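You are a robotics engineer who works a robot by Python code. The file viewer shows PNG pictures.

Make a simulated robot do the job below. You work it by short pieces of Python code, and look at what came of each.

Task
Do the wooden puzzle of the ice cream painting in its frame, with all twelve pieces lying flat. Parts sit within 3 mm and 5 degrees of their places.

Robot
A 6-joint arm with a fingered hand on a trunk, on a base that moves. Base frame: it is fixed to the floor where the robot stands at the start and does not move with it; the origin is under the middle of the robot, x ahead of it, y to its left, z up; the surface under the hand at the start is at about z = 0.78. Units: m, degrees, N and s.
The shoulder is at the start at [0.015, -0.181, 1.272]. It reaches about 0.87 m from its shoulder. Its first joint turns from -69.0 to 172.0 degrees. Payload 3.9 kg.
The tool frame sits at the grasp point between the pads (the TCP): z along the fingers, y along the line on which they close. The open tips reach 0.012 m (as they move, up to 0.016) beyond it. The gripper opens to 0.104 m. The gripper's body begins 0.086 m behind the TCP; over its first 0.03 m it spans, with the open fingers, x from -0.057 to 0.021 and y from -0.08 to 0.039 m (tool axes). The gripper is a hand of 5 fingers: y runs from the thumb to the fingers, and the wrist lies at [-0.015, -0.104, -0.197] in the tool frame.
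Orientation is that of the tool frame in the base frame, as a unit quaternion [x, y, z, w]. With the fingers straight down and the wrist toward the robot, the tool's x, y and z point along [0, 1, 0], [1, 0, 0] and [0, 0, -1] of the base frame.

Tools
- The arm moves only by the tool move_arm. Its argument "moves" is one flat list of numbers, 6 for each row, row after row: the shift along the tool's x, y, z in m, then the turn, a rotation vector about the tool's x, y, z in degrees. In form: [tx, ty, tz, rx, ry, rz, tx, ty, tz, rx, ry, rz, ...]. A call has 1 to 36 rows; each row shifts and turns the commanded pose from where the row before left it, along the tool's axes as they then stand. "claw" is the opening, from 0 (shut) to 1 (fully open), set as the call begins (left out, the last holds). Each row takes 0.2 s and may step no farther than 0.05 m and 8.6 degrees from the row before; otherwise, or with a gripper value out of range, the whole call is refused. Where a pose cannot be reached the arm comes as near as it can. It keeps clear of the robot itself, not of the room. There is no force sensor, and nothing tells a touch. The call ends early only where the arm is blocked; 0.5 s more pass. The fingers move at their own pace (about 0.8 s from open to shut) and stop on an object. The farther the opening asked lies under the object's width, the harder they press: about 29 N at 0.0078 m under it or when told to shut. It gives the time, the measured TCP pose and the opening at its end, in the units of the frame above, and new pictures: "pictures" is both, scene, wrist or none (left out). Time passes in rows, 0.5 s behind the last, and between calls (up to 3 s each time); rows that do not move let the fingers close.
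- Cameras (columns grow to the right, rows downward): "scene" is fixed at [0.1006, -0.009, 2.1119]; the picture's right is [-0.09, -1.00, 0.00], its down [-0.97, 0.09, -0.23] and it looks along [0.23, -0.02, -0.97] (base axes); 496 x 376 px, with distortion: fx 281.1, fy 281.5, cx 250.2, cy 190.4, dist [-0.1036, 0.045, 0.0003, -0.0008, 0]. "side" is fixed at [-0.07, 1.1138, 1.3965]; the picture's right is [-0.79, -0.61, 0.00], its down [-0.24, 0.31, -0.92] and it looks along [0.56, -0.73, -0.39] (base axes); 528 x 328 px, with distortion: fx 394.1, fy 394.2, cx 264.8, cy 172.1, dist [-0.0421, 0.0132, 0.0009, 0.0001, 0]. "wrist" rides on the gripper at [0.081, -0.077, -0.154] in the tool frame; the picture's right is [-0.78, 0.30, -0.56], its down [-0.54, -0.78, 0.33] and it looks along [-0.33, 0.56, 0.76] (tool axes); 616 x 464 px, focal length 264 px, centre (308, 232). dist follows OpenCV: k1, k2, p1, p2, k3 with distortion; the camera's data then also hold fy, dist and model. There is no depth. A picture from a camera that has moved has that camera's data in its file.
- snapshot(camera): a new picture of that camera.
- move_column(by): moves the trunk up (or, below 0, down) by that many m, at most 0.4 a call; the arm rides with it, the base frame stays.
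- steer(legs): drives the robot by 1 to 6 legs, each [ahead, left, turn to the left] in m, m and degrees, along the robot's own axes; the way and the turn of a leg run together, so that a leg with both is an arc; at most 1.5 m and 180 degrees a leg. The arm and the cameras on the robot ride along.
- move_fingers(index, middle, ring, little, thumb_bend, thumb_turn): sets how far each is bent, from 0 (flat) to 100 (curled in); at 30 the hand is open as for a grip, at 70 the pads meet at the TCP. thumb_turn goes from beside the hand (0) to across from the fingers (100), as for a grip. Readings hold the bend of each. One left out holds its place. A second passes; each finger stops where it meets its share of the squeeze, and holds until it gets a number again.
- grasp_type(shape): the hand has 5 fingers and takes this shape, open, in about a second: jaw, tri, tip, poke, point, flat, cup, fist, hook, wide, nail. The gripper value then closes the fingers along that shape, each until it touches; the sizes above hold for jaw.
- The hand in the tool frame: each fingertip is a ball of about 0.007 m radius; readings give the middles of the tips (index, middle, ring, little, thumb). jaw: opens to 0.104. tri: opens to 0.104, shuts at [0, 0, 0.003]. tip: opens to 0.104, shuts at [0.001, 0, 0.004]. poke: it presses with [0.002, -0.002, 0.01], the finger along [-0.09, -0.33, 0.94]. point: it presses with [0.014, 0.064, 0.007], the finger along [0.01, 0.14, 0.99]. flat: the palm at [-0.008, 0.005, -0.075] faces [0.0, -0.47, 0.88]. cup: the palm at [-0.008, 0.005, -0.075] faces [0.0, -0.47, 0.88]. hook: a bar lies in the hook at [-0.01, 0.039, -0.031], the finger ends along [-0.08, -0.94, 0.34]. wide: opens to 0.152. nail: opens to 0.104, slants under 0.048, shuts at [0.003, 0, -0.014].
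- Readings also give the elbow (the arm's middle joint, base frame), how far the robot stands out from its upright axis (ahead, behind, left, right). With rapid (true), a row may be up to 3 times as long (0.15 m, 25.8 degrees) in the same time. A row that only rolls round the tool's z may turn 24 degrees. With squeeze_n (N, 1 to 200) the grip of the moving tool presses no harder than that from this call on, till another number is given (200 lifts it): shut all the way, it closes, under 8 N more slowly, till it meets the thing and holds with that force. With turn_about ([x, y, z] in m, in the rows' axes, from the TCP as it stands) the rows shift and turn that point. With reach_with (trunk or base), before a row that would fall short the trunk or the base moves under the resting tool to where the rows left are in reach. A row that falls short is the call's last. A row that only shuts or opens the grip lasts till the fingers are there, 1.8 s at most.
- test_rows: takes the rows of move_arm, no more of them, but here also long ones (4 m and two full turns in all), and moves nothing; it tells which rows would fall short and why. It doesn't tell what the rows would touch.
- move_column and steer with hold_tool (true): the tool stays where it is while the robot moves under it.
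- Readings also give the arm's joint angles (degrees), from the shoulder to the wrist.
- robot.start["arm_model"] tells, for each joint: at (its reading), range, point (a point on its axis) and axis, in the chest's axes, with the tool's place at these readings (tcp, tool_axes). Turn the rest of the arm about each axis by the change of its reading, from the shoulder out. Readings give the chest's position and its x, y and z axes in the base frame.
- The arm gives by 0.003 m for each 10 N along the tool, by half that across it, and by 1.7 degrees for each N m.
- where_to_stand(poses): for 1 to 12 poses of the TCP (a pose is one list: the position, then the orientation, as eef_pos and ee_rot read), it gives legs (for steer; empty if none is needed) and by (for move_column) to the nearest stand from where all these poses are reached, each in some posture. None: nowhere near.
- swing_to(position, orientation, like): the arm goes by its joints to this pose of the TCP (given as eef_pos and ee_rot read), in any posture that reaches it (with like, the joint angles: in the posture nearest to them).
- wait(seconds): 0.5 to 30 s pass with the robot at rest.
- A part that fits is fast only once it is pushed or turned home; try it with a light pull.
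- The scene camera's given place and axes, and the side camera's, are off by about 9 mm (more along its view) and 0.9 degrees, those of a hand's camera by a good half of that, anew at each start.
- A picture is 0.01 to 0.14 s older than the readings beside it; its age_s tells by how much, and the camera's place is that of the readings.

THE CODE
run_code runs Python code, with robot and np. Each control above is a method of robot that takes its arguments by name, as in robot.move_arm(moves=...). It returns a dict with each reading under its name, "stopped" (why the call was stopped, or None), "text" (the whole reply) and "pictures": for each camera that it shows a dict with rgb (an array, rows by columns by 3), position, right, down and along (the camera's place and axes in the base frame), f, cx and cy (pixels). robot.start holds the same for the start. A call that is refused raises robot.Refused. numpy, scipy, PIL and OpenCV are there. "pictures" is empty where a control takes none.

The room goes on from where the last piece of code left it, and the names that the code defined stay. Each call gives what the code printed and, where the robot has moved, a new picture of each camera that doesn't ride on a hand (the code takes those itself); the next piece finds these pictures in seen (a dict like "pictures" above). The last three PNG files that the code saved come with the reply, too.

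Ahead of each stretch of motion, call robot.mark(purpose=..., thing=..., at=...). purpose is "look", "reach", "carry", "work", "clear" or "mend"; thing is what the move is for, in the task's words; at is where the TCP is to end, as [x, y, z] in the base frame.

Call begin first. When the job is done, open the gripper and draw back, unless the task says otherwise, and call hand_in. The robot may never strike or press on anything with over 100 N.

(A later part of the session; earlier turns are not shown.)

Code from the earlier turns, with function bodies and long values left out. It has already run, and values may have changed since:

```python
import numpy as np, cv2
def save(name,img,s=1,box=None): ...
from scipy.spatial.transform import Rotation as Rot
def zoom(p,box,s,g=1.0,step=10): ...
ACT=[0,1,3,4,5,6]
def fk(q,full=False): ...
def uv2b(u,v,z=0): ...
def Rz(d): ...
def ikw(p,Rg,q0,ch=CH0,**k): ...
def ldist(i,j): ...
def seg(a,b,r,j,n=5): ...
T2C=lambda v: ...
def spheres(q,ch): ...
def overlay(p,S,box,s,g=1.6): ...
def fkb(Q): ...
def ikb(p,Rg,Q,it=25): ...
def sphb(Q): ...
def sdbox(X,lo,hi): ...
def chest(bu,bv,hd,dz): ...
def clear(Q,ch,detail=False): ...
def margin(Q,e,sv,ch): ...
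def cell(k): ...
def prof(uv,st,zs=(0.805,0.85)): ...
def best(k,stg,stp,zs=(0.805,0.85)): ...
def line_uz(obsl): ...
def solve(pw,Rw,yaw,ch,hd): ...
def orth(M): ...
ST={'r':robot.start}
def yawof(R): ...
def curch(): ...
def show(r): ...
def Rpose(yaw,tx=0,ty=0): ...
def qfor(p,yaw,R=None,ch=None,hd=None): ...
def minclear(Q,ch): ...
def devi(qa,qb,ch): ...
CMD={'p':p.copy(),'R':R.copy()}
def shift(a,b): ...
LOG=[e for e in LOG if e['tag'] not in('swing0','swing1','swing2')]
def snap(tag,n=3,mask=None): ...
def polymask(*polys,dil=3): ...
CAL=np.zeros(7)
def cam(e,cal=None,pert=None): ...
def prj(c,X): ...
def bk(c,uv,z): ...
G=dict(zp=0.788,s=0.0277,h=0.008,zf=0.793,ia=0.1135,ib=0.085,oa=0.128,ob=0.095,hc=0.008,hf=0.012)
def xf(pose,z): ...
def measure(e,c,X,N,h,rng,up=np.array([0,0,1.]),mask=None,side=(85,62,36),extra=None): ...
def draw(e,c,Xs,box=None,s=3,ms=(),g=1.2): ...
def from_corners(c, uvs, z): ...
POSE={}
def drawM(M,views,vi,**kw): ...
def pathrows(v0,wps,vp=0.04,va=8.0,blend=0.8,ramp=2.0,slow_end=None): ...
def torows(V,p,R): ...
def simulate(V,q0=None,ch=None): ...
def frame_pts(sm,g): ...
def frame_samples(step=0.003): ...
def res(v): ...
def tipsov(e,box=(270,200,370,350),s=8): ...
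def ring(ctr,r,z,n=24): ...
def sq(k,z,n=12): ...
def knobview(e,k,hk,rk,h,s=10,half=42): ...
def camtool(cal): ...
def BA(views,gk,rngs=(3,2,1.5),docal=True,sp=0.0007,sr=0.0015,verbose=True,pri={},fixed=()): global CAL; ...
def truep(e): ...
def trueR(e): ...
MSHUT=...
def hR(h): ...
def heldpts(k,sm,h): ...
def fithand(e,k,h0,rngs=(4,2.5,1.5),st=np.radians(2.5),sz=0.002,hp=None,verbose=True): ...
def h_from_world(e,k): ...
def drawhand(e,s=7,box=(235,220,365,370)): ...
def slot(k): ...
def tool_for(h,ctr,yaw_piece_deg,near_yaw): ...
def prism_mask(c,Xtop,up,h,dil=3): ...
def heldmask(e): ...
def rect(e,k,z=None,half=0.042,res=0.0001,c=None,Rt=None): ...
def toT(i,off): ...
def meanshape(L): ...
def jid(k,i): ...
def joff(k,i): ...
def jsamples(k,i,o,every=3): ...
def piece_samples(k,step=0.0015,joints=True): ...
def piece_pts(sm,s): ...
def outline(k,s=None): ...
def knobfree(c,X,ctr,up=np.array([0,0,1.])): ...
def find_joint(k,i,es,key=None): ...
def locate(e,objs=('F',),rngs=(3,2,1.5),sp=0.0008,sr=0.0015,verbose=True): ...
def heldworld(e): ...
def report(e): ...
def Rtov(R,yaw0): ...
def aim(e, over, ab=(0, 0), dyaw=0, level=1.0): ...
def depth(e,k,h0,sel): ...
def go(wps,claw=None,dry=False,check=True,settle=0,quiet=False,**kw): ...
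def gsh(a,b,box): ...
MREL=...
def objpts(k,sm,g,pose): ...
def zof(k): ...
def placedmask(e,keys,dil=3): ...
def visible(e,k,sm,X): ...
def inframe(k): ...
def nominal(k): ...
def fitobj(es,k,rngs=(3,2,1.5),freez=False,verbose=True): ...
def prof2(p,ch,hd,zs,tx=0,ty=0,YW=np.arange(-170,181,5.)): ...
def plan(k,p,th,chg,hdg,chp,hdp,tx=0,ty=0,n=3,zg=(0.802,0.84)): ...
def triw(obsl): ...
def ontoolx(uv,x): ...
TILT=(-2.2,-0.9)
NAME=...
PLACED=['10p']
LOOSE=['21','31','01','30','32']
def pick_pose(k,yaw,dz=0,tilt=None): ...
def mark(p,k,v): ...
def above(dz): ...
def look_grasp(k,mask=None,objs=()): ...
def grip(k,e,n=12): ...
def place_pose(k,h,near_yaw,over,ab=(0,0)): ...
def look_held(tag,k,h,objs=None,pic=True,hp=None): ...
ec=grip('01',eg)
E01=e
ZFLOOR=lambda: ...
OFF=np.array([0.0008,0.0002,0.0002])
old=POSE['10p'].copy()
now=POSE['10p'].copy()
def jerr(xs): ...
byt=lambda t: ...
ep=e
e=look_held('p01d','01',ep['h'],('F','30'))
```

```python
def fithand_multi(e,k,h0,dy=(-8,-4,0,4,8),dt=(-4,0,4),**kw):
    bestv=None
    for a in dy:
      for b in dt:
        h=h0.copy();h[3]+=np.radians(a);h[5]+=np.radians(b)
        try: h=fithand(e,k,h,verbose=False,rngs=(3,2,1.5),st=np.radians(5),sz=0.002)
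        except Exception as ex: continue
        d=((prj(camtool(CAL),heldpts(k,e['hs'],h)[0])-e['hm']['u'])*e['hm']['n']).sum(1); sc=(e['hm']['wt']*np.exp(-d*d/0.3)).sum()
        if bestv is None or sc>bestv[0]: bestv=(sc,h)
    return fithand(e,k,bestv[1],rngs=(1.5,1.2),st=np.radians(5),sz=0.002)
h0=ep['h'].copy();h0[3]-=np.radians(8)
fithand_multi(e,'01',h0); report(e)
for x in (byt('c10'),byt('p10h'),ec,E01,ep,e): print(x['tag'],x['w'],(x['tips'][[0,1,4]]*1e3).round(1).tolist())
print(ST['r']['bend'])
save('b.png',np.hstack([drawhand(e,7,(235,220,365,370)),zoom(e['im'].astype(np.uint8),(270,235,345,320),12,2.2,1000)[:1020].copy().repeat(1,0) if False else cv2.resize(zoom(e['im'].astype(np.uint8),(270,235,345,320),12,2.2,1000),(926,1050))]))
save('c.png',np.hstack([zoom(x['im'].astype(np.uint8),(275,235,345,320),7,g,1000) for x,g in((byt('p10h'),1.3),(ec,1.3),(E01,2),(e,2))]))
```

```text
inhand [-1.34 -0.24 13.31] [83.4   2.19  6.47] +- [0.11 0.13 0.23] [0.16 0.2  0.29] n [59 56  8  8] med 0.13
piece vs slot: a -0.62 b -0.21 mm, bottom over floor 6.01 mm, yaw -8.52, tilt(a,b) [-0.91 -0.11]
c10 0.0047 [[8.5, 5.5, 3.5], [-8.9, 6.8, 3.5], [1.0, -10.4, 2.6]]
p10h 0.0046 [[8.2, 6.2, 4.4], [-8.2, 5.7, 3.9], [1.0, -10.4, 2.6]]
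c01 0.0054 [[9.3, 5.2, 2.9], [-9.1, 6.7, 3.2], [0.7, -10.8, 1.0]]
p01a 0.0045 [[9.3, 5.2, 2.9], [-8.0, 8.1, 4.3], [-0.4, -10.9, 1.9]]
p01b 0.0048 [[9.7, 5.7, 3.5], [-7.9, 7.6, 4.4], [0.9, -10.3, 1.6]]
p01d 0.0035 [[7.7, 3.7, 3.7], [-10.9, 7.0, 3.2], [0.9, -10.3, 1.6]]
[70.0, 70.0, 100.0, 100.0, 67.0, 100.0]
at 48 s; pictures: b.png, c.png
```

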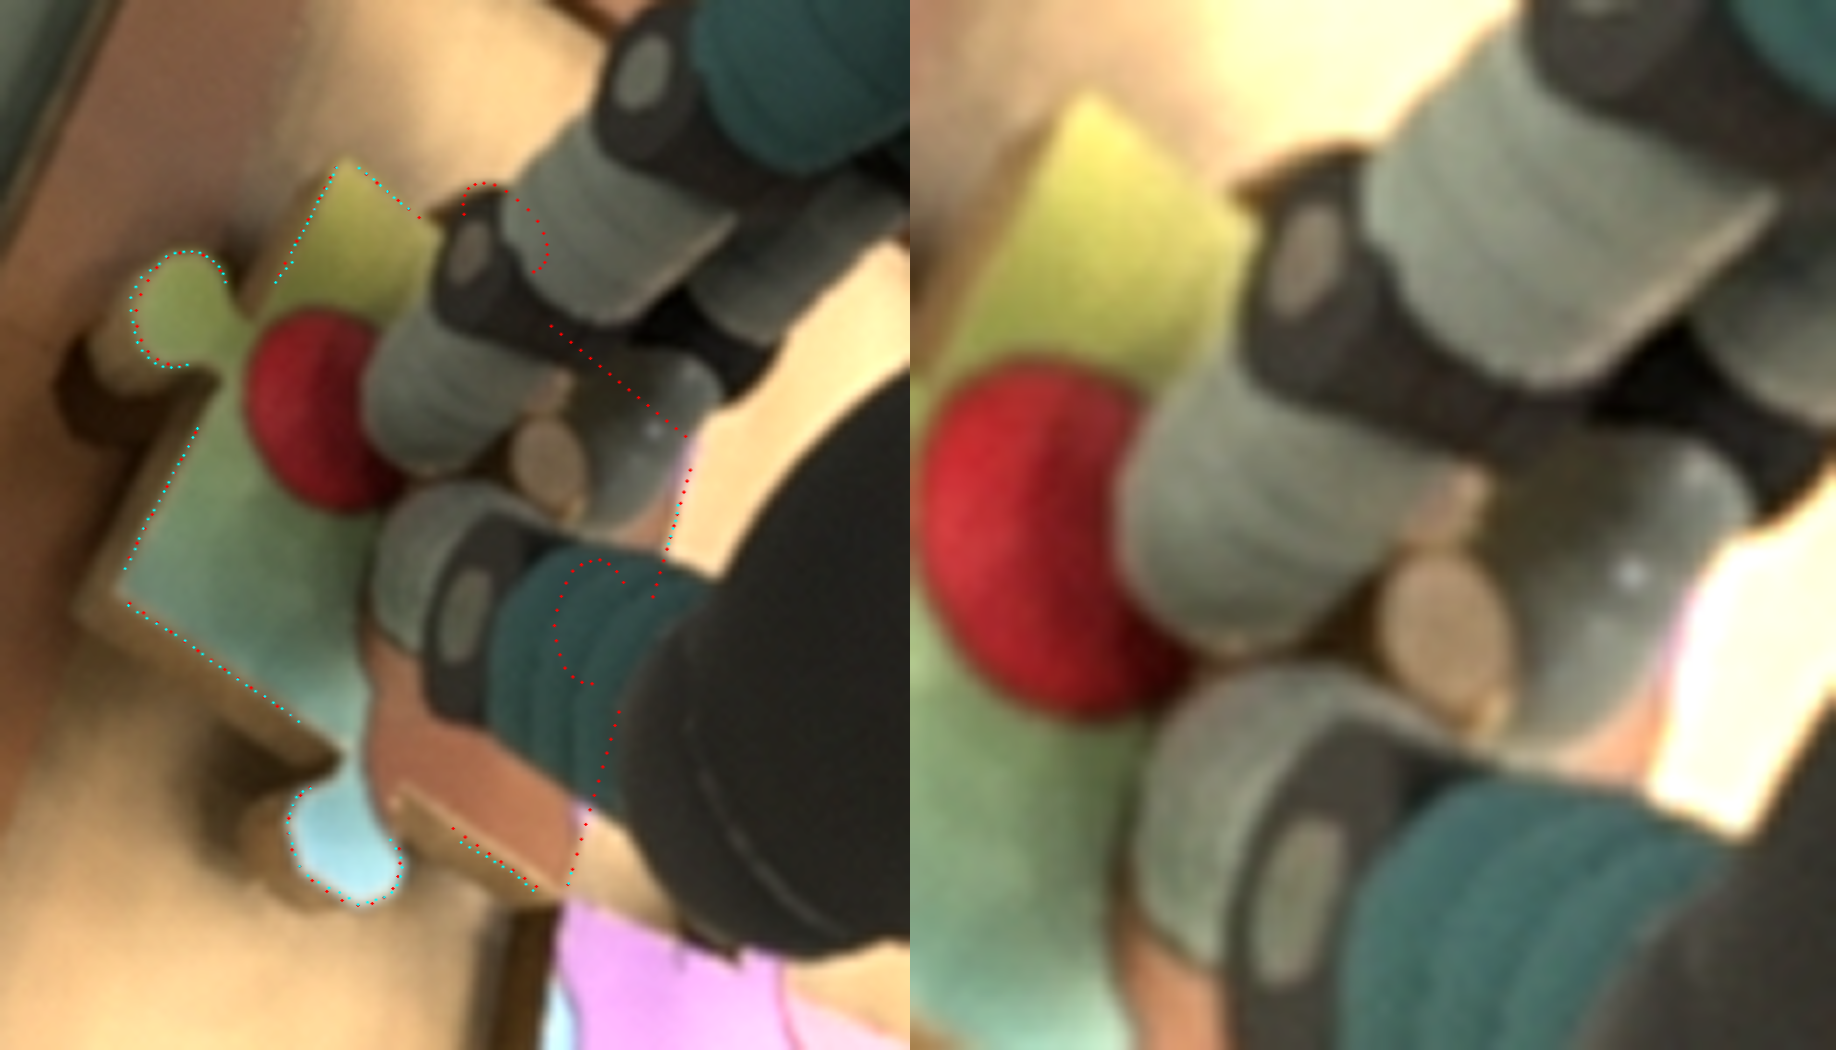

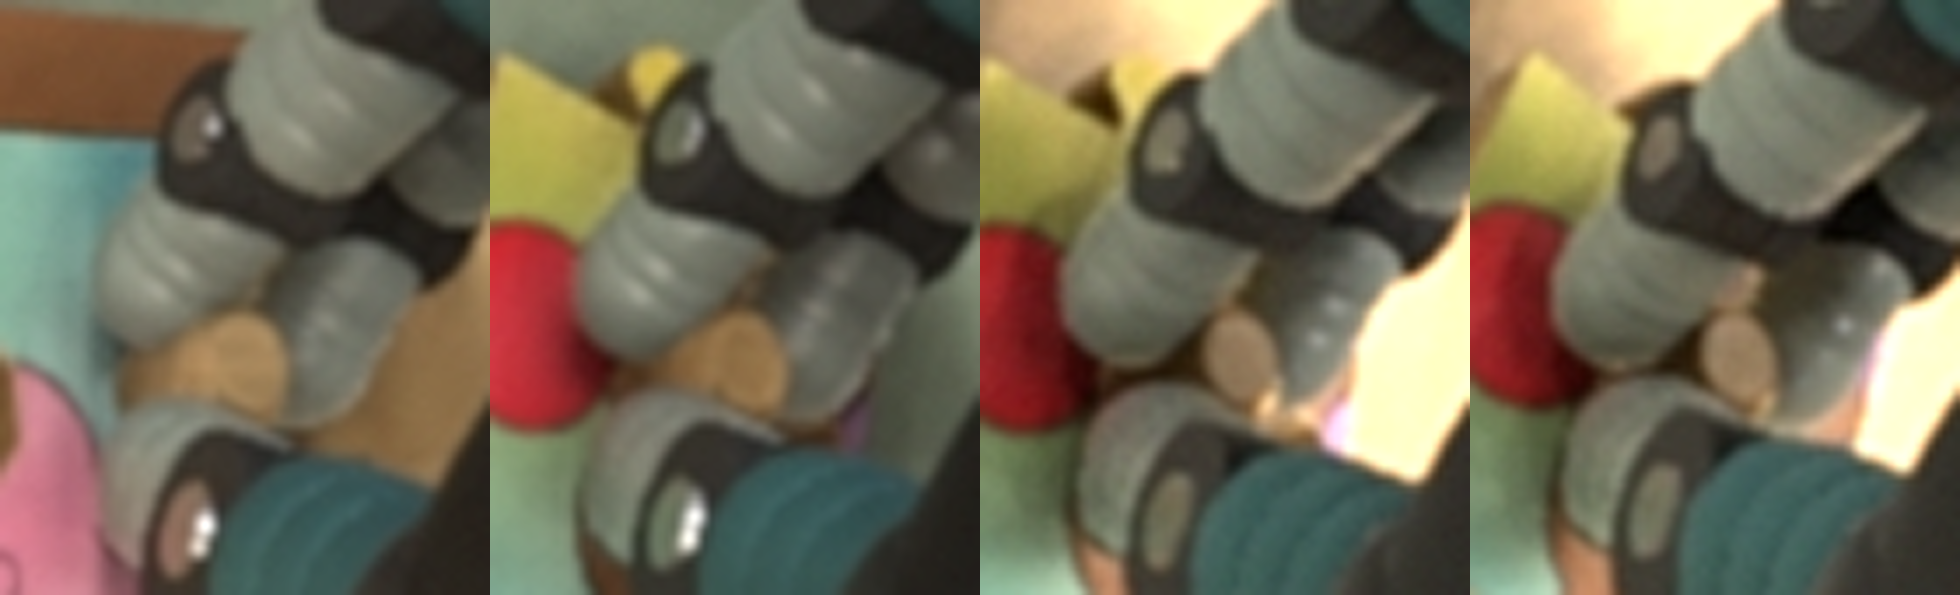

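```python
robot.mark(purpose='mend',thing=NAME['01'],at=[round(float(x),3) for x in CMD['p']])
r=go([aim(e,0.0090,(0,0))],vp=0.002,va=3,ramp=1,settle=4,squeeze_n=5)
ep=e
def look_held(tag,k,h,objs=None,pic=True,multi=False):
    e=snap(tag,mask=MSHUT); e['placed']=list(PLACED)
    h1=fithand(e,k,h,rngs=(3,2,1.5),st=np.radians(2.5),sz=0.001,verbose=False)
    d=((prj(camtool(CAL),heldpts(k,e['hs'],h1)[0])-e['hm']['u'])*e['hm']['n']).sum(1)
    if multi or (np.abs(d)<0.5).sum()<75 or np.median(np.abs(d))>0.2: fithand_multi(e,k,h)
    else: fithand(e,k,h1,rngs=(1.2,),st=np.radians(4),sz=0.002)
    e['maskF']=e['mask']|heldmask(e); e['pert'][:3]=0.5*(e['cmd']['p']+OFF-e['p'])
    locate(e,['F']+[o for o in LOOSE if o!=k] if objs is None else objs); report(e); print('  w',e['w'],(e['tips'][[0,1,4]]*1e3).round(1).tolist())
    if pic: save('b.png',np.hstack([drawhand(e,6,(225,215,375,375)),zoom(e['im'].clip(0,255).astype(np.uint8),(185,175,415,405),4,1.4,1000)[:920].repeat(1,0) if False else cv2.resize(zoom(e['im'].clip(0,255).astype(np.uint8),(185,175,415,405),4,1.4,1000),(960,960))]))
    return e
e=look_held('p01e','01',ep['h'],('F','30'))
```

```text
rows 8 ikerr 0.0000 jm 34.4 {'self': (0.043, 3)} qend [ 31.  12.   0.  44. -35. -77.  95.] maxdq 3.0
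t 49.7 stop None p [0.5055, -0.3714, 0.8163] uv [ 0.5604 -0.2819  0.8163] yaw -92.4 z [-0.042 -0.113 -0.993] w 0.0055 q [30.1, 11.6, 0.0, 45.2, -34.6, -77.4, 94.3] trunk [-0.433, 0.024] base [0.0189, 0.1019, 0.2]
  meas-cmd mm [ 0.3 -1.   0.2] deg [-0.   -0.19  0.21]
inhand [ 1.86 -1.55 15.25] [86.65 15.54  6.53] +- [0.18 0.14 0.33] [0.22 0.36 0.25] n [34 48  4  8] med 0.4
locate n 284 med 0.13 pert [ 0.11 -1.27  0.09] [ 0.02 -0.05 -0.07] +- [0.04 0.04 0.12] true-cmd [0.38 0.68 0.25]
piece vs slot: a 2.56 b 1.13 mm, bottom over floor 5.90 mm, yaw 4.13, tilt(a,b) [-13.13  -1.73]
  w 0.0055 [[7.8, 7.2, 4.4], [-8.4, 8.2, 3.3], [-1.4, -13.2, 1.8]]
at 50 s; pictures: scene, side, b.png
```

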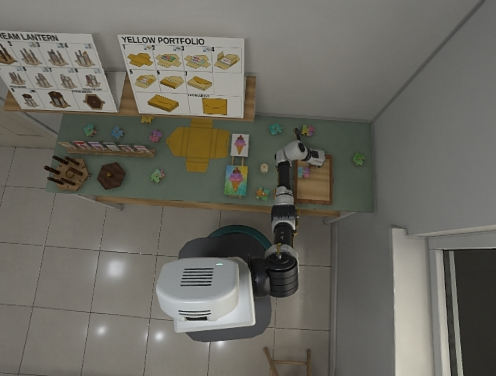

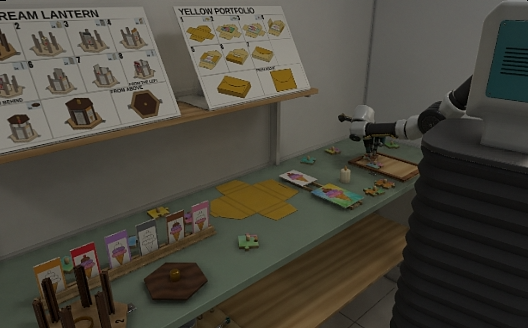

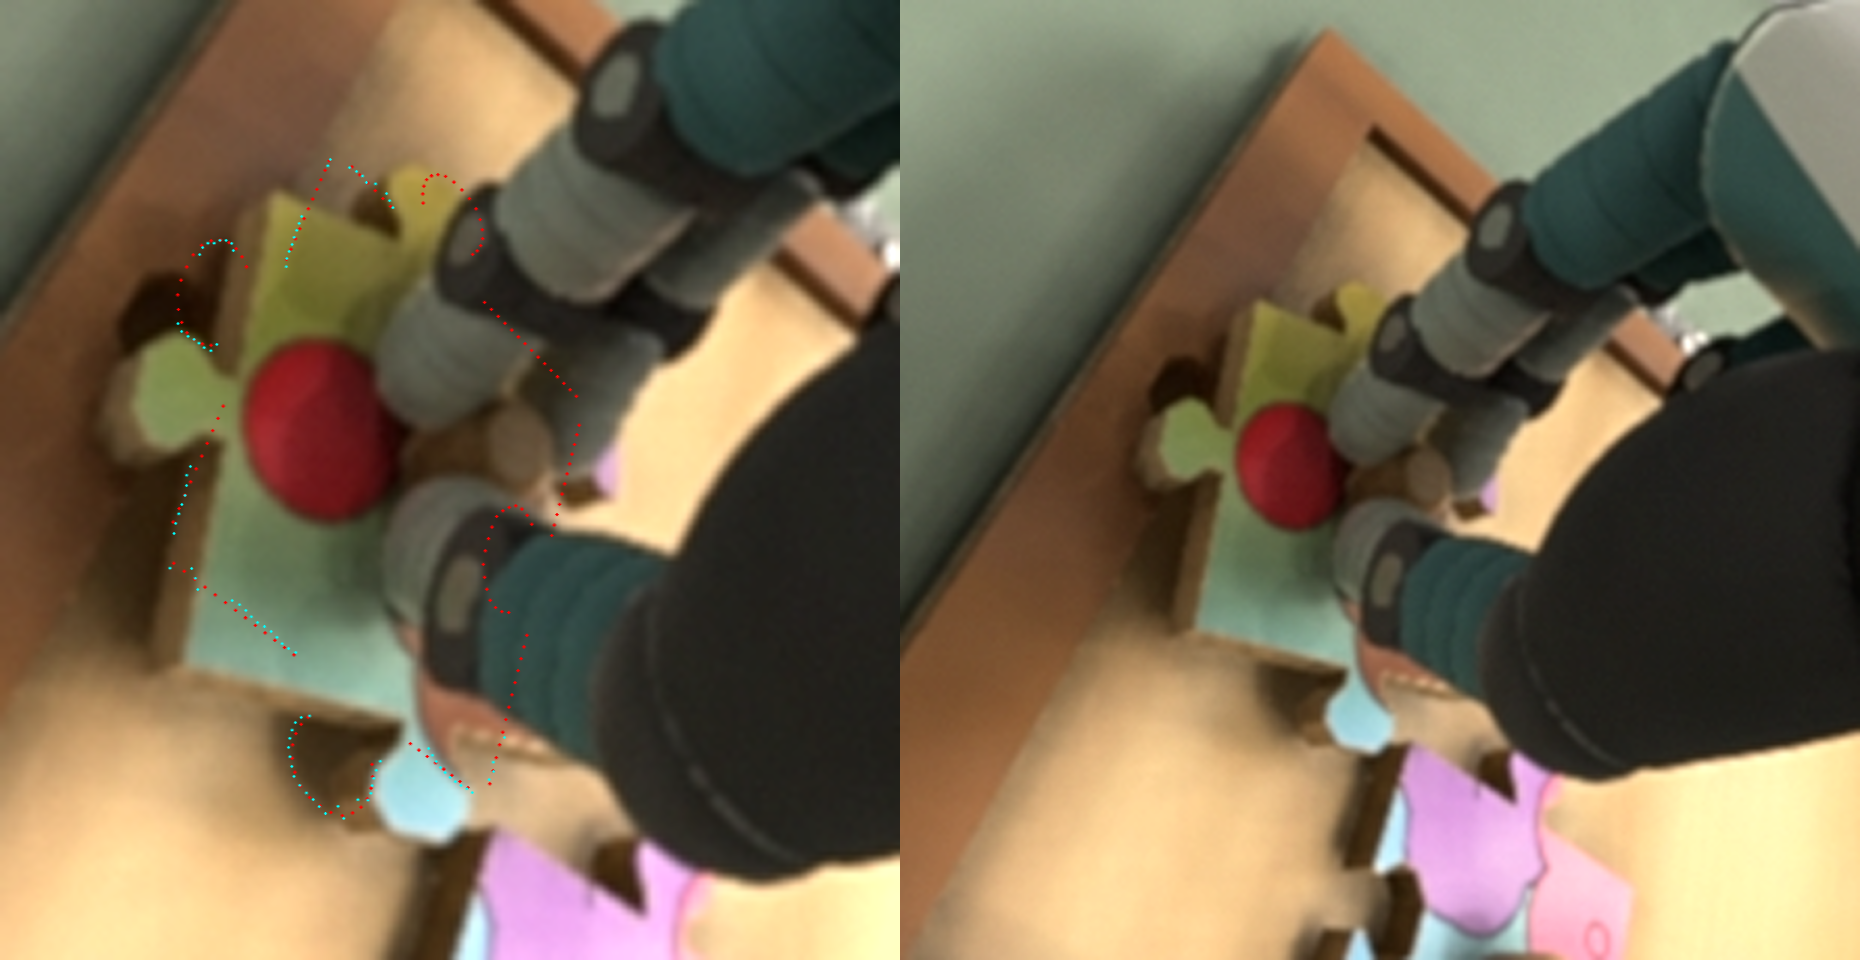

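```python
h0=np.r_[0.0002,-0.002,0.013,np.radians([102,1,4])]
fithand_multi(e,'01',h0); e['maskF']=e['mask']|heldmask(e); locate(e,('F','30')); report(e)
ep=e
r=show(robot.wait(seconds=1.5))
e=look_held('p01f','01',ep['h'],('F','30'))
```

```text
inhand [-1.05 -1.78 13.14] [101.06   0.12   3.4 ] +- [0.11 0.09 0.2 ] [0.14 0.34 0.25] n [57 47  0 23] med 0.13
locate n 289 med 0.13 pert [ 0.1  -1.27  0.1 ] [ 0.02 -0.06 -0.06] +- [0.04 0.04 0.12] true-cmd [0.37 0.68 0.26]
piece vs slot: a -0.32 b 1.26 mm, bottom over floor 8.09 mm, yaw 17.76, tilt(a,b) [1.64 3.3 ]
t 51.2 stop None p [0.5055, -0.3714, 0.8164] uv [ 0.5604 -0.2819  0.8164] yaw -92.4 z [-0.042 -0.111 -0.993] w 0.0048 q [30.1, 11.6, 0.0, 45.2, -34.6, -77.5, 94.3] trunk [-0.433, 0.024] base [0.0189, 0.1019, 0.2]
inhand [-0.77 -1.   13.27] [97.09  0.37  3.05] +- [0.11 0.09 0.2 ] [0.14 0.37 0.25] n [58 52  0 22] med 0.16
locate n 295 med 0.15 pert [ 0.04 -1.22  0.08] [ 0.02 -0.07 -0.07] +- [0.04 0.04 0.12] true-cmd [0.42 0.73 0.33]
piece vs slot: a 0.10 b 0.57 mm, bottom over floor 8.11 mm, yaw 13.80, tilt(a,b) [1.34 3.61]
  w 0.0048 [[8.7, 5.9, 4.1], [-8.8, 8.0, 3.2], [0.8, -11.4, 2.6]]
at 51 s; pictures: scene, side, b.png
```

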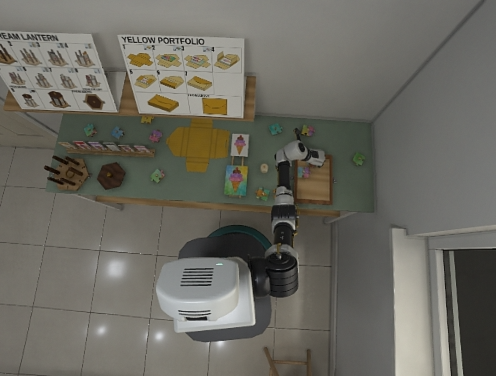

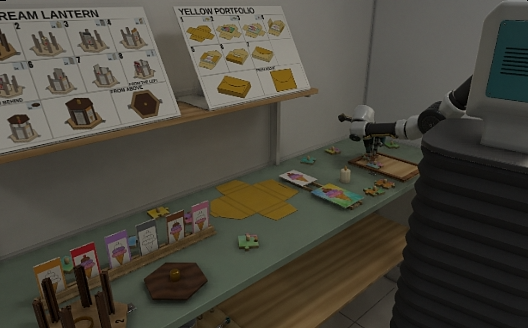

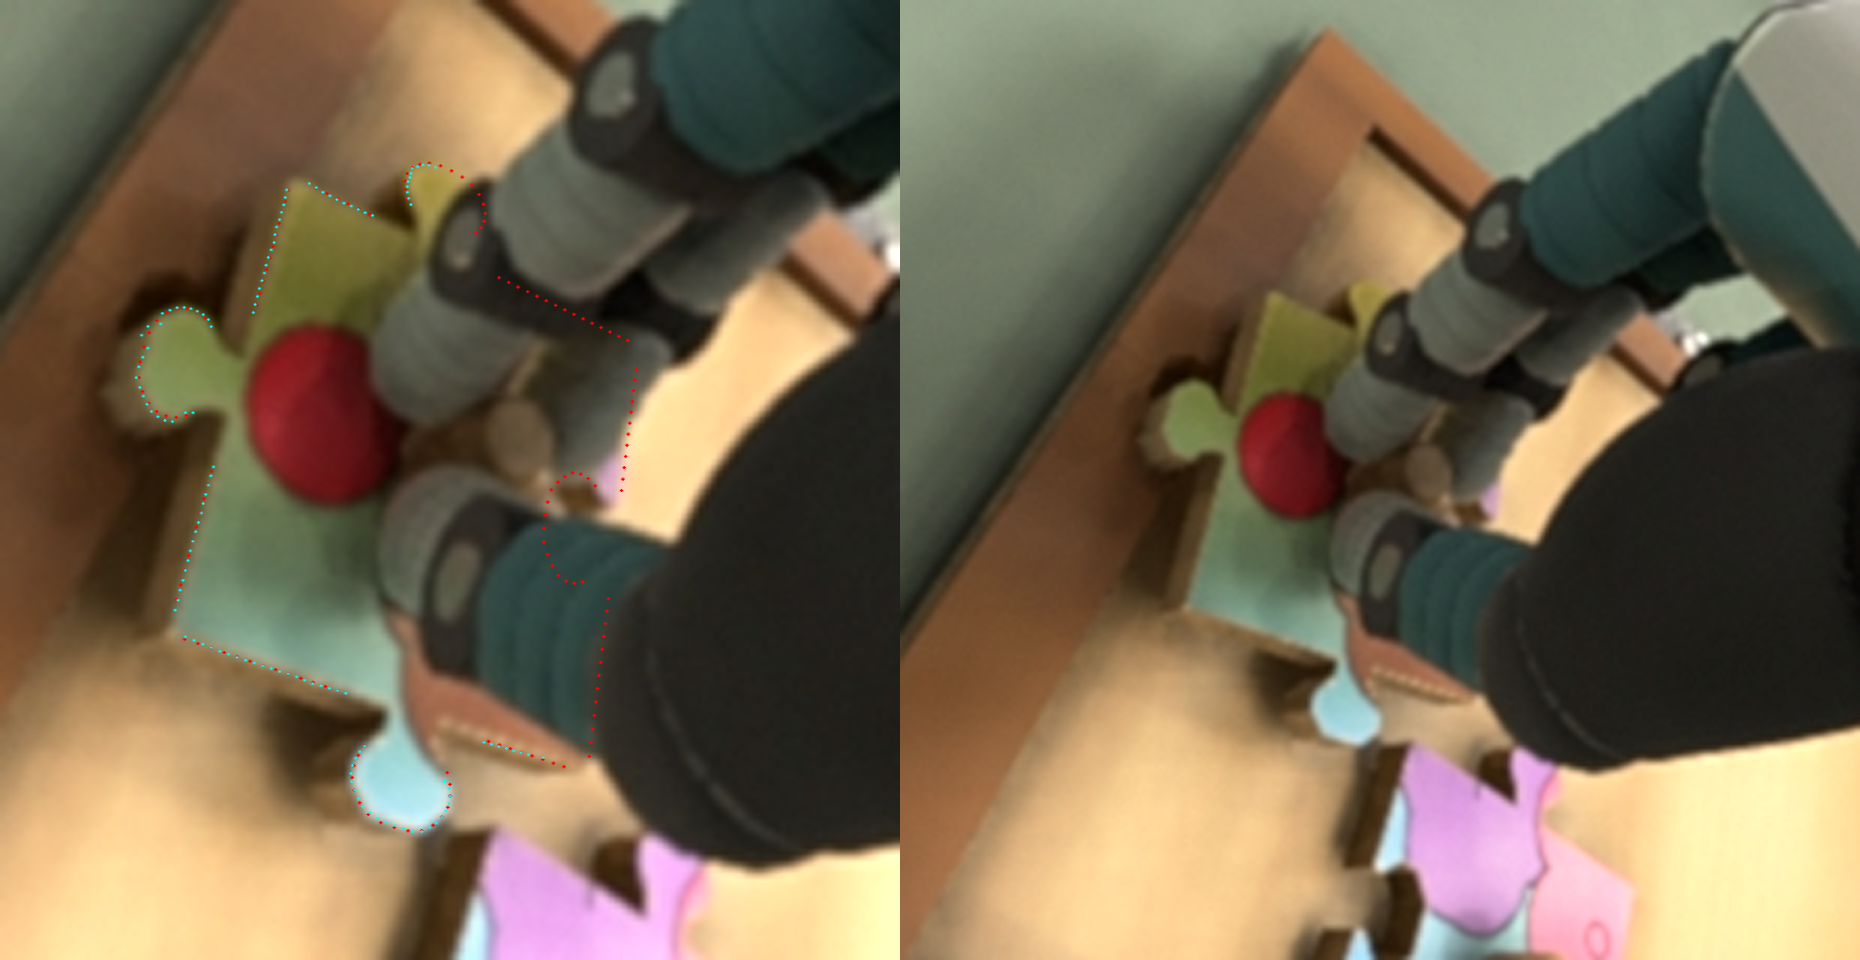

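```python
for i in range(3):
    ep=e; ST['r']=robot.wait(seconds=1.5)
    e=look_held('p01g%d'%i,'01',ep['h'],('F','30'),pic=(i==2))
```

```text
inhand [-0.75 -0.78 13.5 ] [97.09  0.94  1.65] +- [0.12 0.09 0.21] [0.14 0.36 0.24] n [57 52  0 22] med 0.12
locate n 293 med 0.14 pert [ 0.02 -1.22  0.07] [ 0.02 -0.07 -0.07] +- [0.04 0.04 0.12] true-cmd [0.4  0.73 0.32]
piece vs slot: a 0.13 b 0.32 mm, bottom over floor 7.90 mm, yaw 13.85, tilt(a,b) [0.6  4.94]
  w 0.0035 [[8.7, 5.9, 4.1], [-8.8, 8.0, 3.2], [0.8, -11.4, 2.6]]
inhand [-0.68 -0.64 13.59] [96.93  1.16  1.19] +- [0.11 0.09 0.2 ] [0.14 0.34 0.24] n [57 53  0 21] med 0.13
locate n 298 med 0.14 pert [ 0.01 -1.23  0.08] [ 0.01 -0.06 -0.07] +- [0.04 0.04 0.12] true-cmd [0.39 0.72 0.32]
piece vs slot: a 0.20 b 0.17 mm, bottom over floor 7.83 mm, yaw 13.71, tilt(a,b) [0.33 5.37]
  w 0.0033 [[8.7, 5.9, 4.1], [-8.8, 7.5, 3.5], [0.8, -11.4, 2.6]]
inhand [-0.68 -0.69 13.51] [96.76  0.92  2.71] +- [0.12 0.1  0.21] [0.14 0.35 0.25] n [57 51  0 22] med 0.15
locate n 294 med 0.14 pert [ 0.03 -1.24  0.14] [ 0.02 -0.07 -0.07] +- [0.04 0.04 0.12] true-cmd [0.38 0.71 0.3 ]
piece vs slot: a 0.19 b 0.22 mm, bottom over floor 7.88 mm, yaw 13.51, tilt(a,b) [0.75 3.9 ]
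  w 0.0032 [[8.7, 5.9, 4.1], [-8.8, 7.5, 3.5], [0.8, -11.4, 2.6]]
at 56 s; pictures: scene, side, b.png
```

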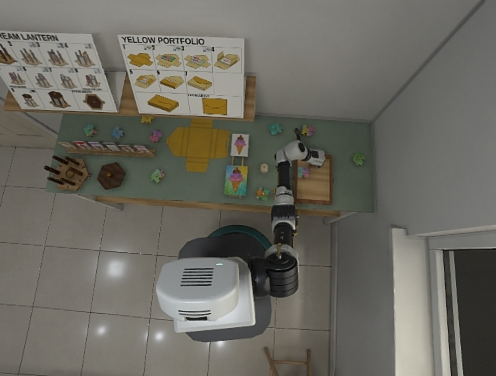

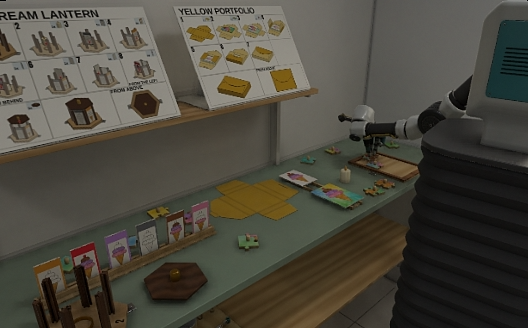

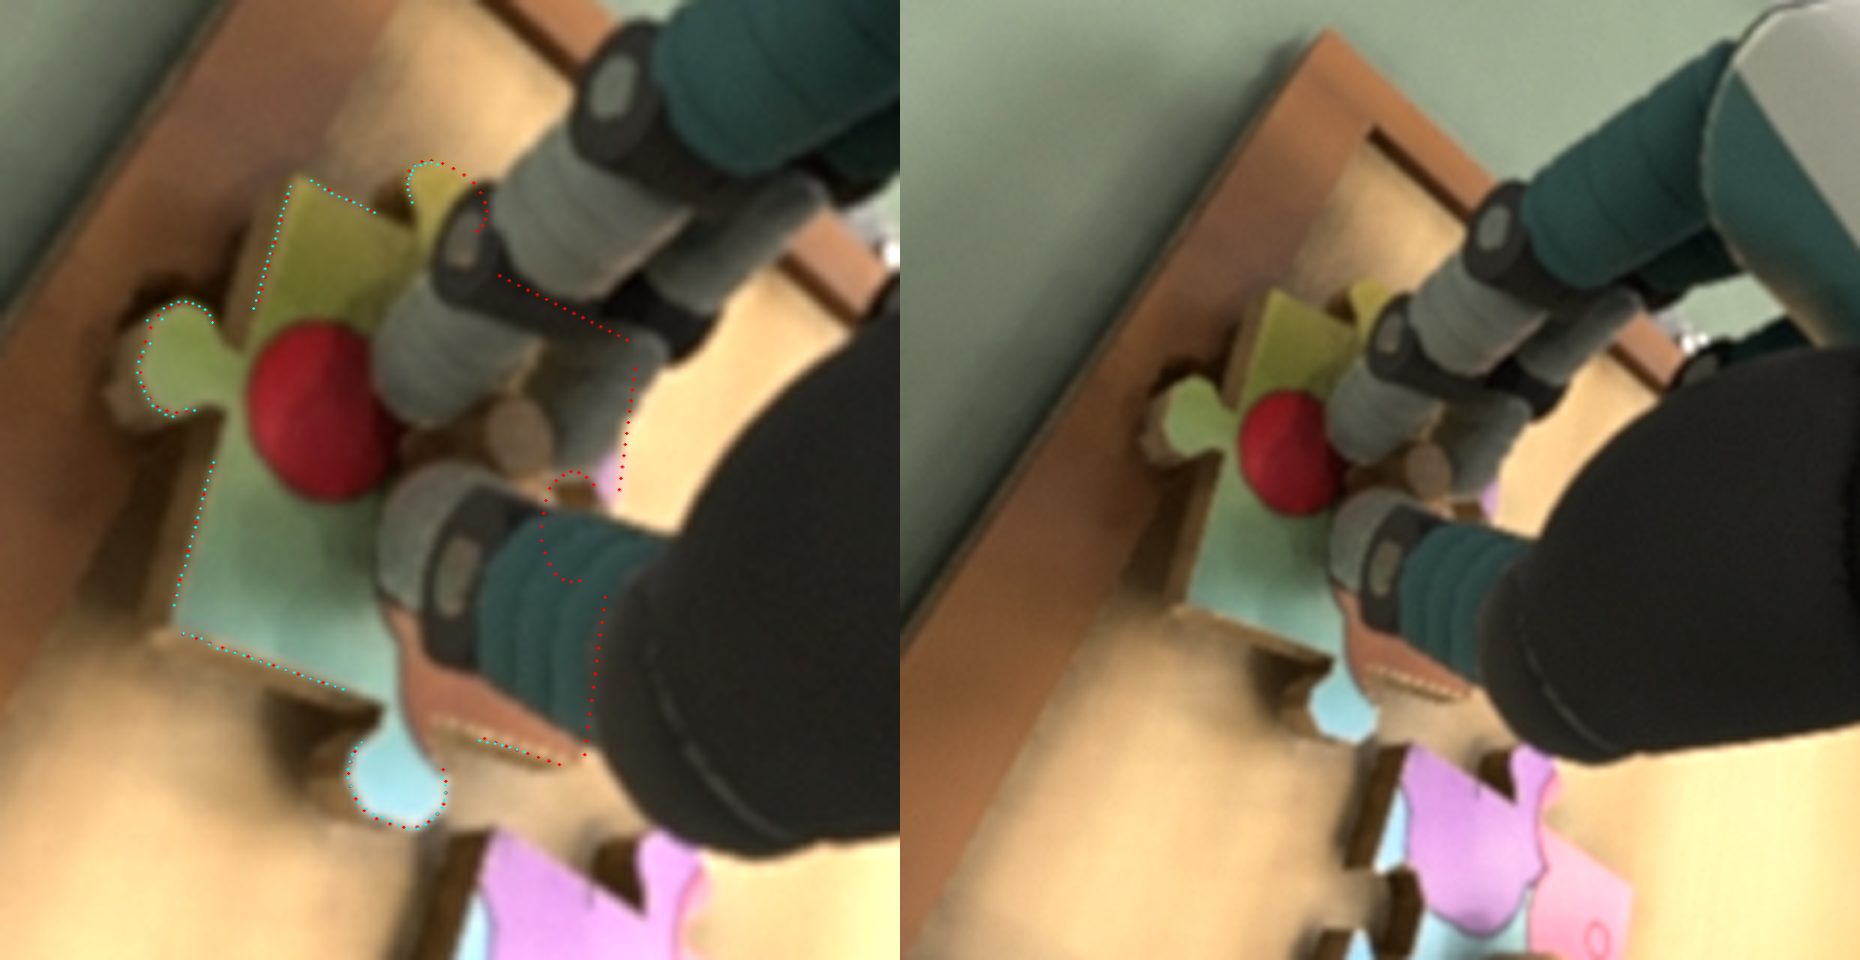

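```python
r=go([aim(e,0.0105,(0,0),dyaw=4),aim(e,0.0090,(0,0)),aim(e,0.0065,(0,0))],vp=0.0015,va=4,ramp=1,blend=0.5,settle=3,quiet=True)
ep=e; e=look_held('p01h','01',ep['h'],('F','30'))
```

```text
inhand [-0.93 -0.56 13.78] [97.17  0.06  2.29] +- [0.12 0.1  0.22] [0.15 0.37 0.25] n [56 50  0 22] med 0.16
locate n 305 med 0.12 pert [-0.77 -1.06  0.18] [ 0.03 -0.03 -0.09] +- [0.03 0.04 0.09] true-cmd [0.86 0.44 0.38]
piece vs slot: a 0.15 b -0.29 mm, bottom over floor 6.33 mm, yaw 0.58, tilt(a,b) [1.27 0.25]
  w 0.0032 [[8.7, 5.9, 4.1], [-8.8, 7.5, 3.5], [0.8, -11.4, 2.6]]
at 58 s; pictures: scene, side, b.png
```

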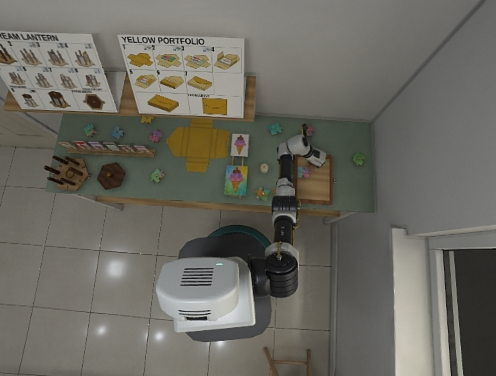

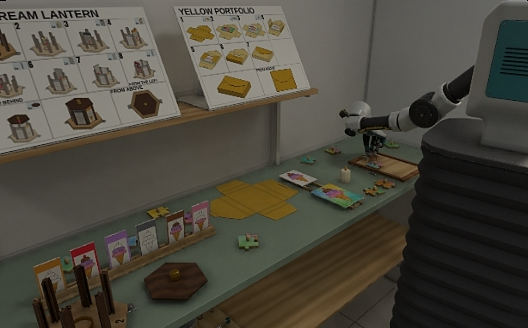

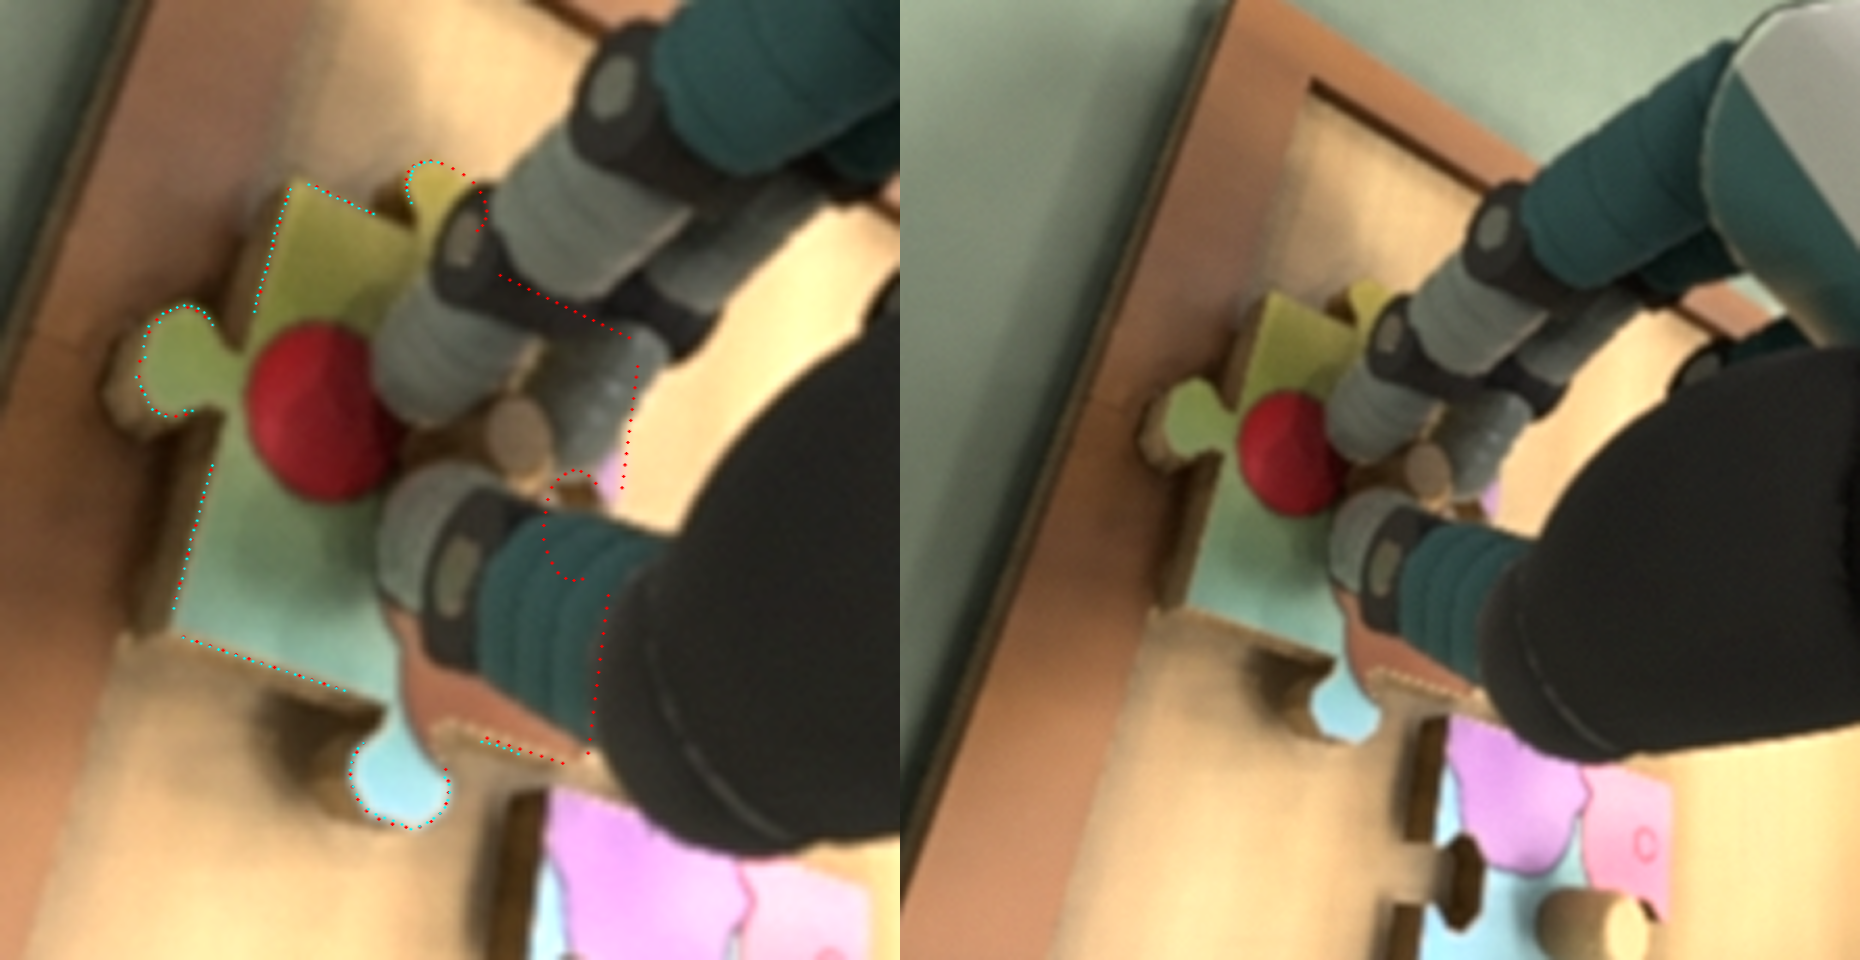

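```python
def down(e,over,da=0,db=0,dyaw=0):
    p,R=heldworld(e); Rf=Rz(np.degrees(POSE['F'][2])); d=Rf@np.array([da,db,0]); d[2]=ZFLOOR()+G['h']+over-p[2]
    return e['cmd']['v']+np.r_[d,dyaw,0,0]
mark('carry','01',down(e,0))
r=go([down(e,-0.0002,-0.0001,0.0001,-0.2)],vp=0.0013,ramp=1,settle=3,quiet=True)
ep=e; e=look_held('p01i','01',ep['h'],('F','30'))
```

```text
inhand [-0.96 -0.41 14.09] [97.27  1.05  2.33] +- [0.12 0.1  0.22] [0.14 0.36 0.24] n [58 51  0 22] med 0.11
locate n 299 med 0.11 pert [ 0.05 -0.39 -0.61] [ 0.02 -0.04  0.01] +- [0.04 0.04 0.09] true-cmd [0.89 0.87 0.64]
piece vs slot: a -0.05 b 0.11 mm, bottom over floor -0.25 mm, yaw 0.23, tilt(a,b) [0.28 0.25]
  w 0.0032 [[8.7, 5.9, 4.1], [-8.8, 7.5, 3.5], [0.8, -11.4, 2.6]]
at 60 s; pictures: scene, side, b.png
```

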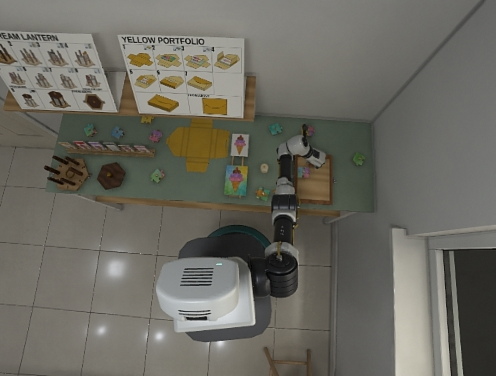

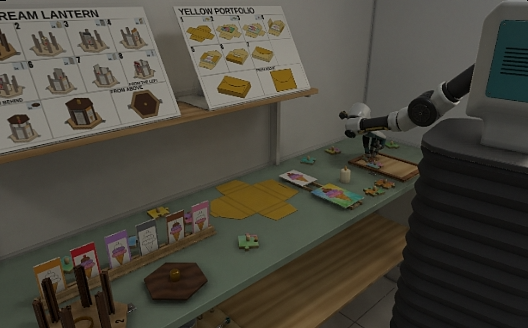

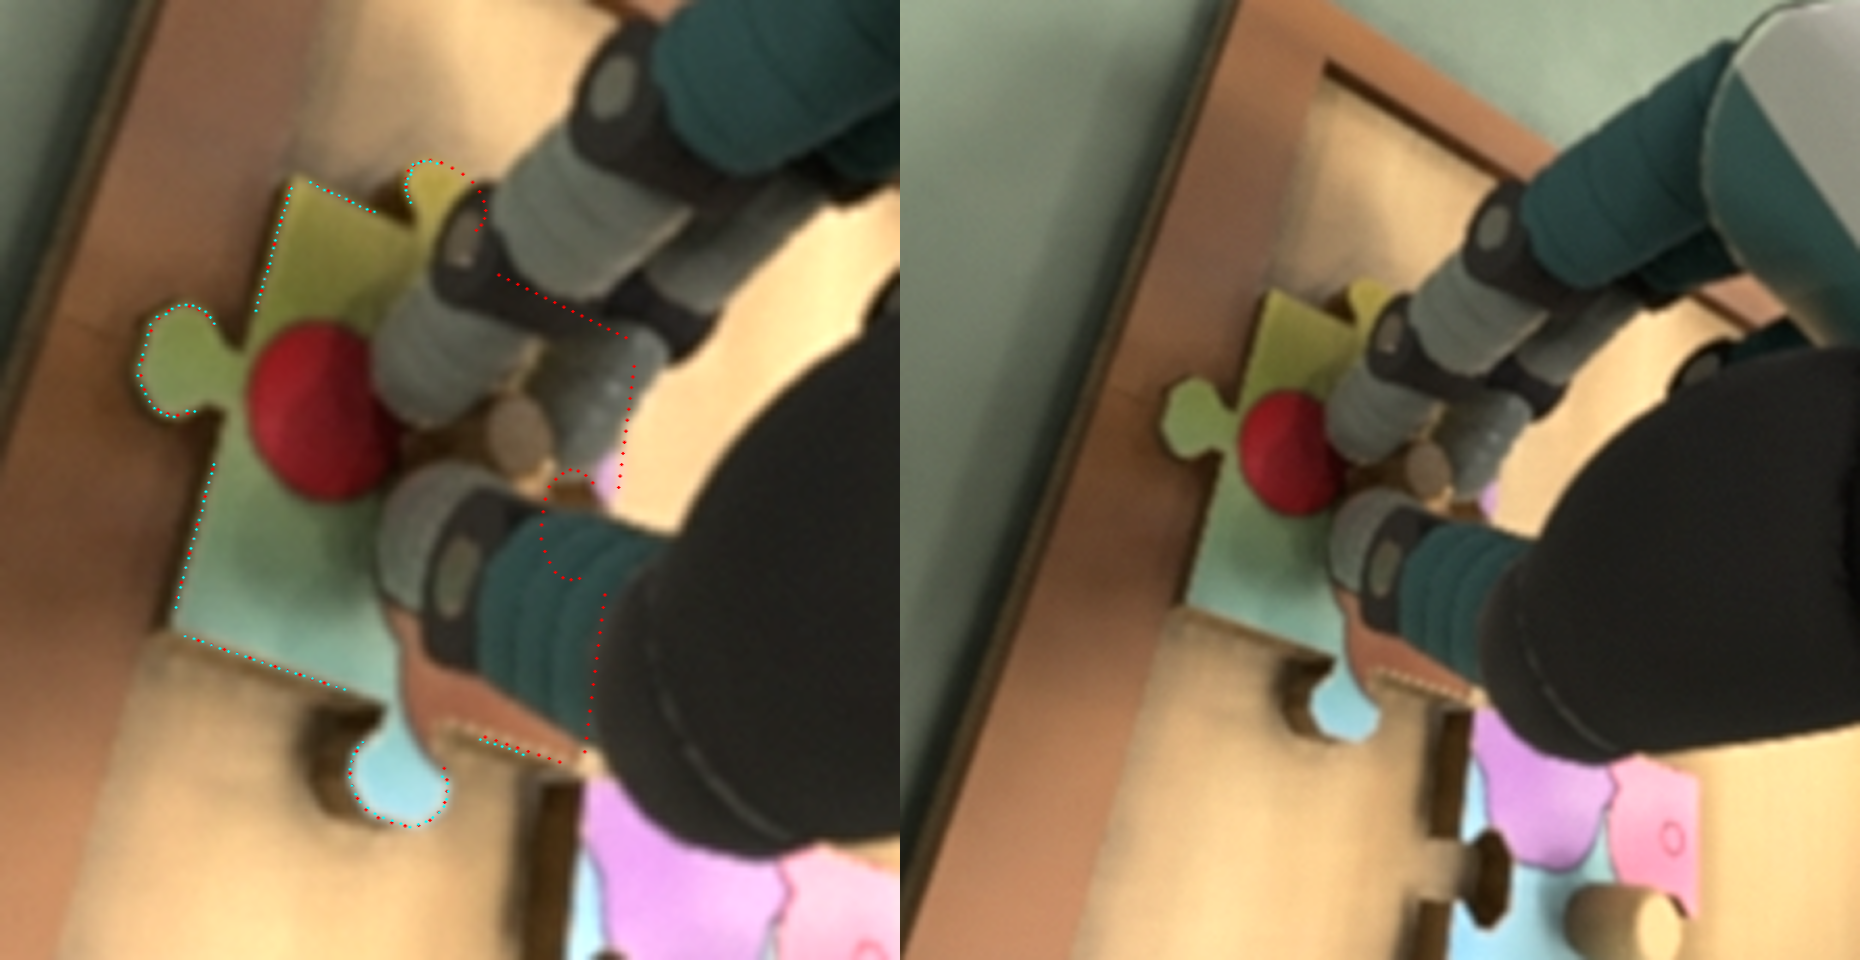

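```python
def neighbors(k):
    r,c=int(k[0]),int(k[1]); return [q for q in PLACED if abs(int(q[0])-r)+abs(int(q[1])-c)==1]
def release(k,objs=None,fit=None):
    mark('clear',k,CMD['v']); ST['r']=robot.move_arm(moves=[0]*6,claw=0.22)
    if k+'p' not in PLACED: PLACED.append(k+'p')
    POSE[k+'p']=nominal(k); e=snap('o'+k,mask=MREL); e['placed']=list(PLACED); e['pert'][:3]=truep(LOG[-2])-e['p']; e['pert'][3:]=LOG[-2]['pert'][3:]
    locate(e,['F']+LOOSE if objs is None else objs)
    for q in [k+'p']+(neighbors(k) if fit is None else fit):
        try: fitobj([e],q,rngs=(2.5,1.5,1.2))
        except Exception as ex: print(q,'not seen')
    save('b.png',draw(e,cam(e),[objpts(q,piece_samples(q[:2],0.003),G,POSE[q])[0] for q in PLACED],(120,130,460,464),3.0 and 3,g=1.4)); return e
eo=release('01',('F','30'),['10p'])
def stchest(bu,bv,hd,dz=0.06): return chest(bu,bv,hd,dz)
print(curch()[0],chest(0.0016,0.1036,0.2,0.058)[0])
for k,pp in[('11',(0.648,0.527)),('20',(0.437,0.491)),('02',(0.741,0.595)),('00',(0.657,0.736)),('22',(0.665,0.889))]:
    print(k)
    for bu,dv,hd in[(0.03,0.15,0),(0.03,0.0,15),(0.05,-0.1,30),(0.05,-0.2,30),(0.05,-0.25,45),(0.05,-0.35,45)]:
        Y,m,Q=prof2(uv2b(*pp),chest(bu,pp[1]+dv,hd,0.058),hd,(0.802,0.825),*TILT); g=Y[m>0.6]
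        print('  ',bu,dv,hd,'best %.2f at %d'%(m.max(),Y[m.argmax()]),'range',(g.min(),g.max()) if len(g) else None)
```

```text
locate n 298 med 0.11 pert [ 0.02 -0.44 -0.63] [ 0.02 -0.04  0.01] +- [0.04 0.04 0.09] true-cmd [0.71 0.73 0.55]
01p [-0.18  0.33  0.32] dz -0.00 +- [0.04 0.06 0.1  0.  ] n 137 med 0.16
10p [-0.52 -0.87  0.86] dz 0.00 +- [0.03 0.02 0.07 0.  ] n 145 med 0.09
[-0.0107  0.0947  1.3286] [-0.00573489  0.09889651  1.3294    ]
11
   0.03 0.15 0 best 0.88 at 25 range (np.float64(20.0), np.float64(25.0))
   0.03 0.0 15 best 0.80 at 40 range (np.float64(-75.0), np.float64(40.0))
   0.05 -0.1 30 best 1.15 at 40 range (np.float64(35.0), np.float64(50.0))
   0.05 -0.2 30 best 0.52 at 55 range None
   0.05 -0.25 45 best 1.12 at 45 range (np.float64(-50.0), np.float64(60.0))
   0.05 -0.35 45 best 1.12 at 45 range (np.float64(30.0), np.float64(60.0))
20
   0.03 0.15 0 best 2.15 at 80 range (np.float64(35.0), np.float64(105.0))
   0.03 0.0 15 best 0.45 at 95 range None
   0.05 -0.1 30 best 0.52 at 110 range None
   0.05 -0.2 30 best -0.44 at -125 range None
   0.05 -0.25 45 best 0.17 at 160 range None
   0.05 -0.35 45 best 0.83 at 150 range (np.float64(150.0), np.float64(150.0))
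02
   0.03 0.15 0 best -3.00 at -170 range None
   0.03 0.0 15 best 0.52 at -10 range None
   0.05 -0.1 30 best 0.55 at -35 range None
   0.05 -0.2 30 best 0.21 at 15 range None
   0.05 -0.25 45 best 0.52 at -10 range None
   0.05 -0.35 45 best -3.00 at -170 range None
00
   0.03 0.15 0 best 0.86 at 20 range (np.float64(15.0), np.float64(25.0))
   0.03 0.0 15 best 0.69 at 35 range (np.float64(35.0), np.float64(35.0))
   0.05 -0.1 30 best 1.08 at 40 range (np.float64(30.0), np.float64(50.0))
   0.05 -0.2 30 best 0.46 at 50 range None
   0.05 -0.25 45 best 1.09 at 40 range (np.float64(-45.0), np.float64(55.0))
   0.05 -0.35 45 best 1.09 at 45 range (np.float64(0.0), np.float64(55.0))
22
   0.03 0.15 0 best 0.73 at 20 range (np.float64(15.0), np.float64(20.0))
   0.03 0.0 15 best 0.70 at 35 range (np.float64(35.0), np.float64(35.0))
   0.05 -0.1 30 best 1.07 at 35 range (np.float64(30.0), np.float64(45.0))
   0.05 -0.2 30 best 0.55 at 50 range None
   0.05 -0.25 45 best 1.10 at 40 range (np.float64(25.0), np.float64(55.0))
   0.05 -0.35 45 best 1.09 at 40 range (np.float64(25.0), np.float64(55.0))
at 61 s; pictures: scene, side, b.png
```

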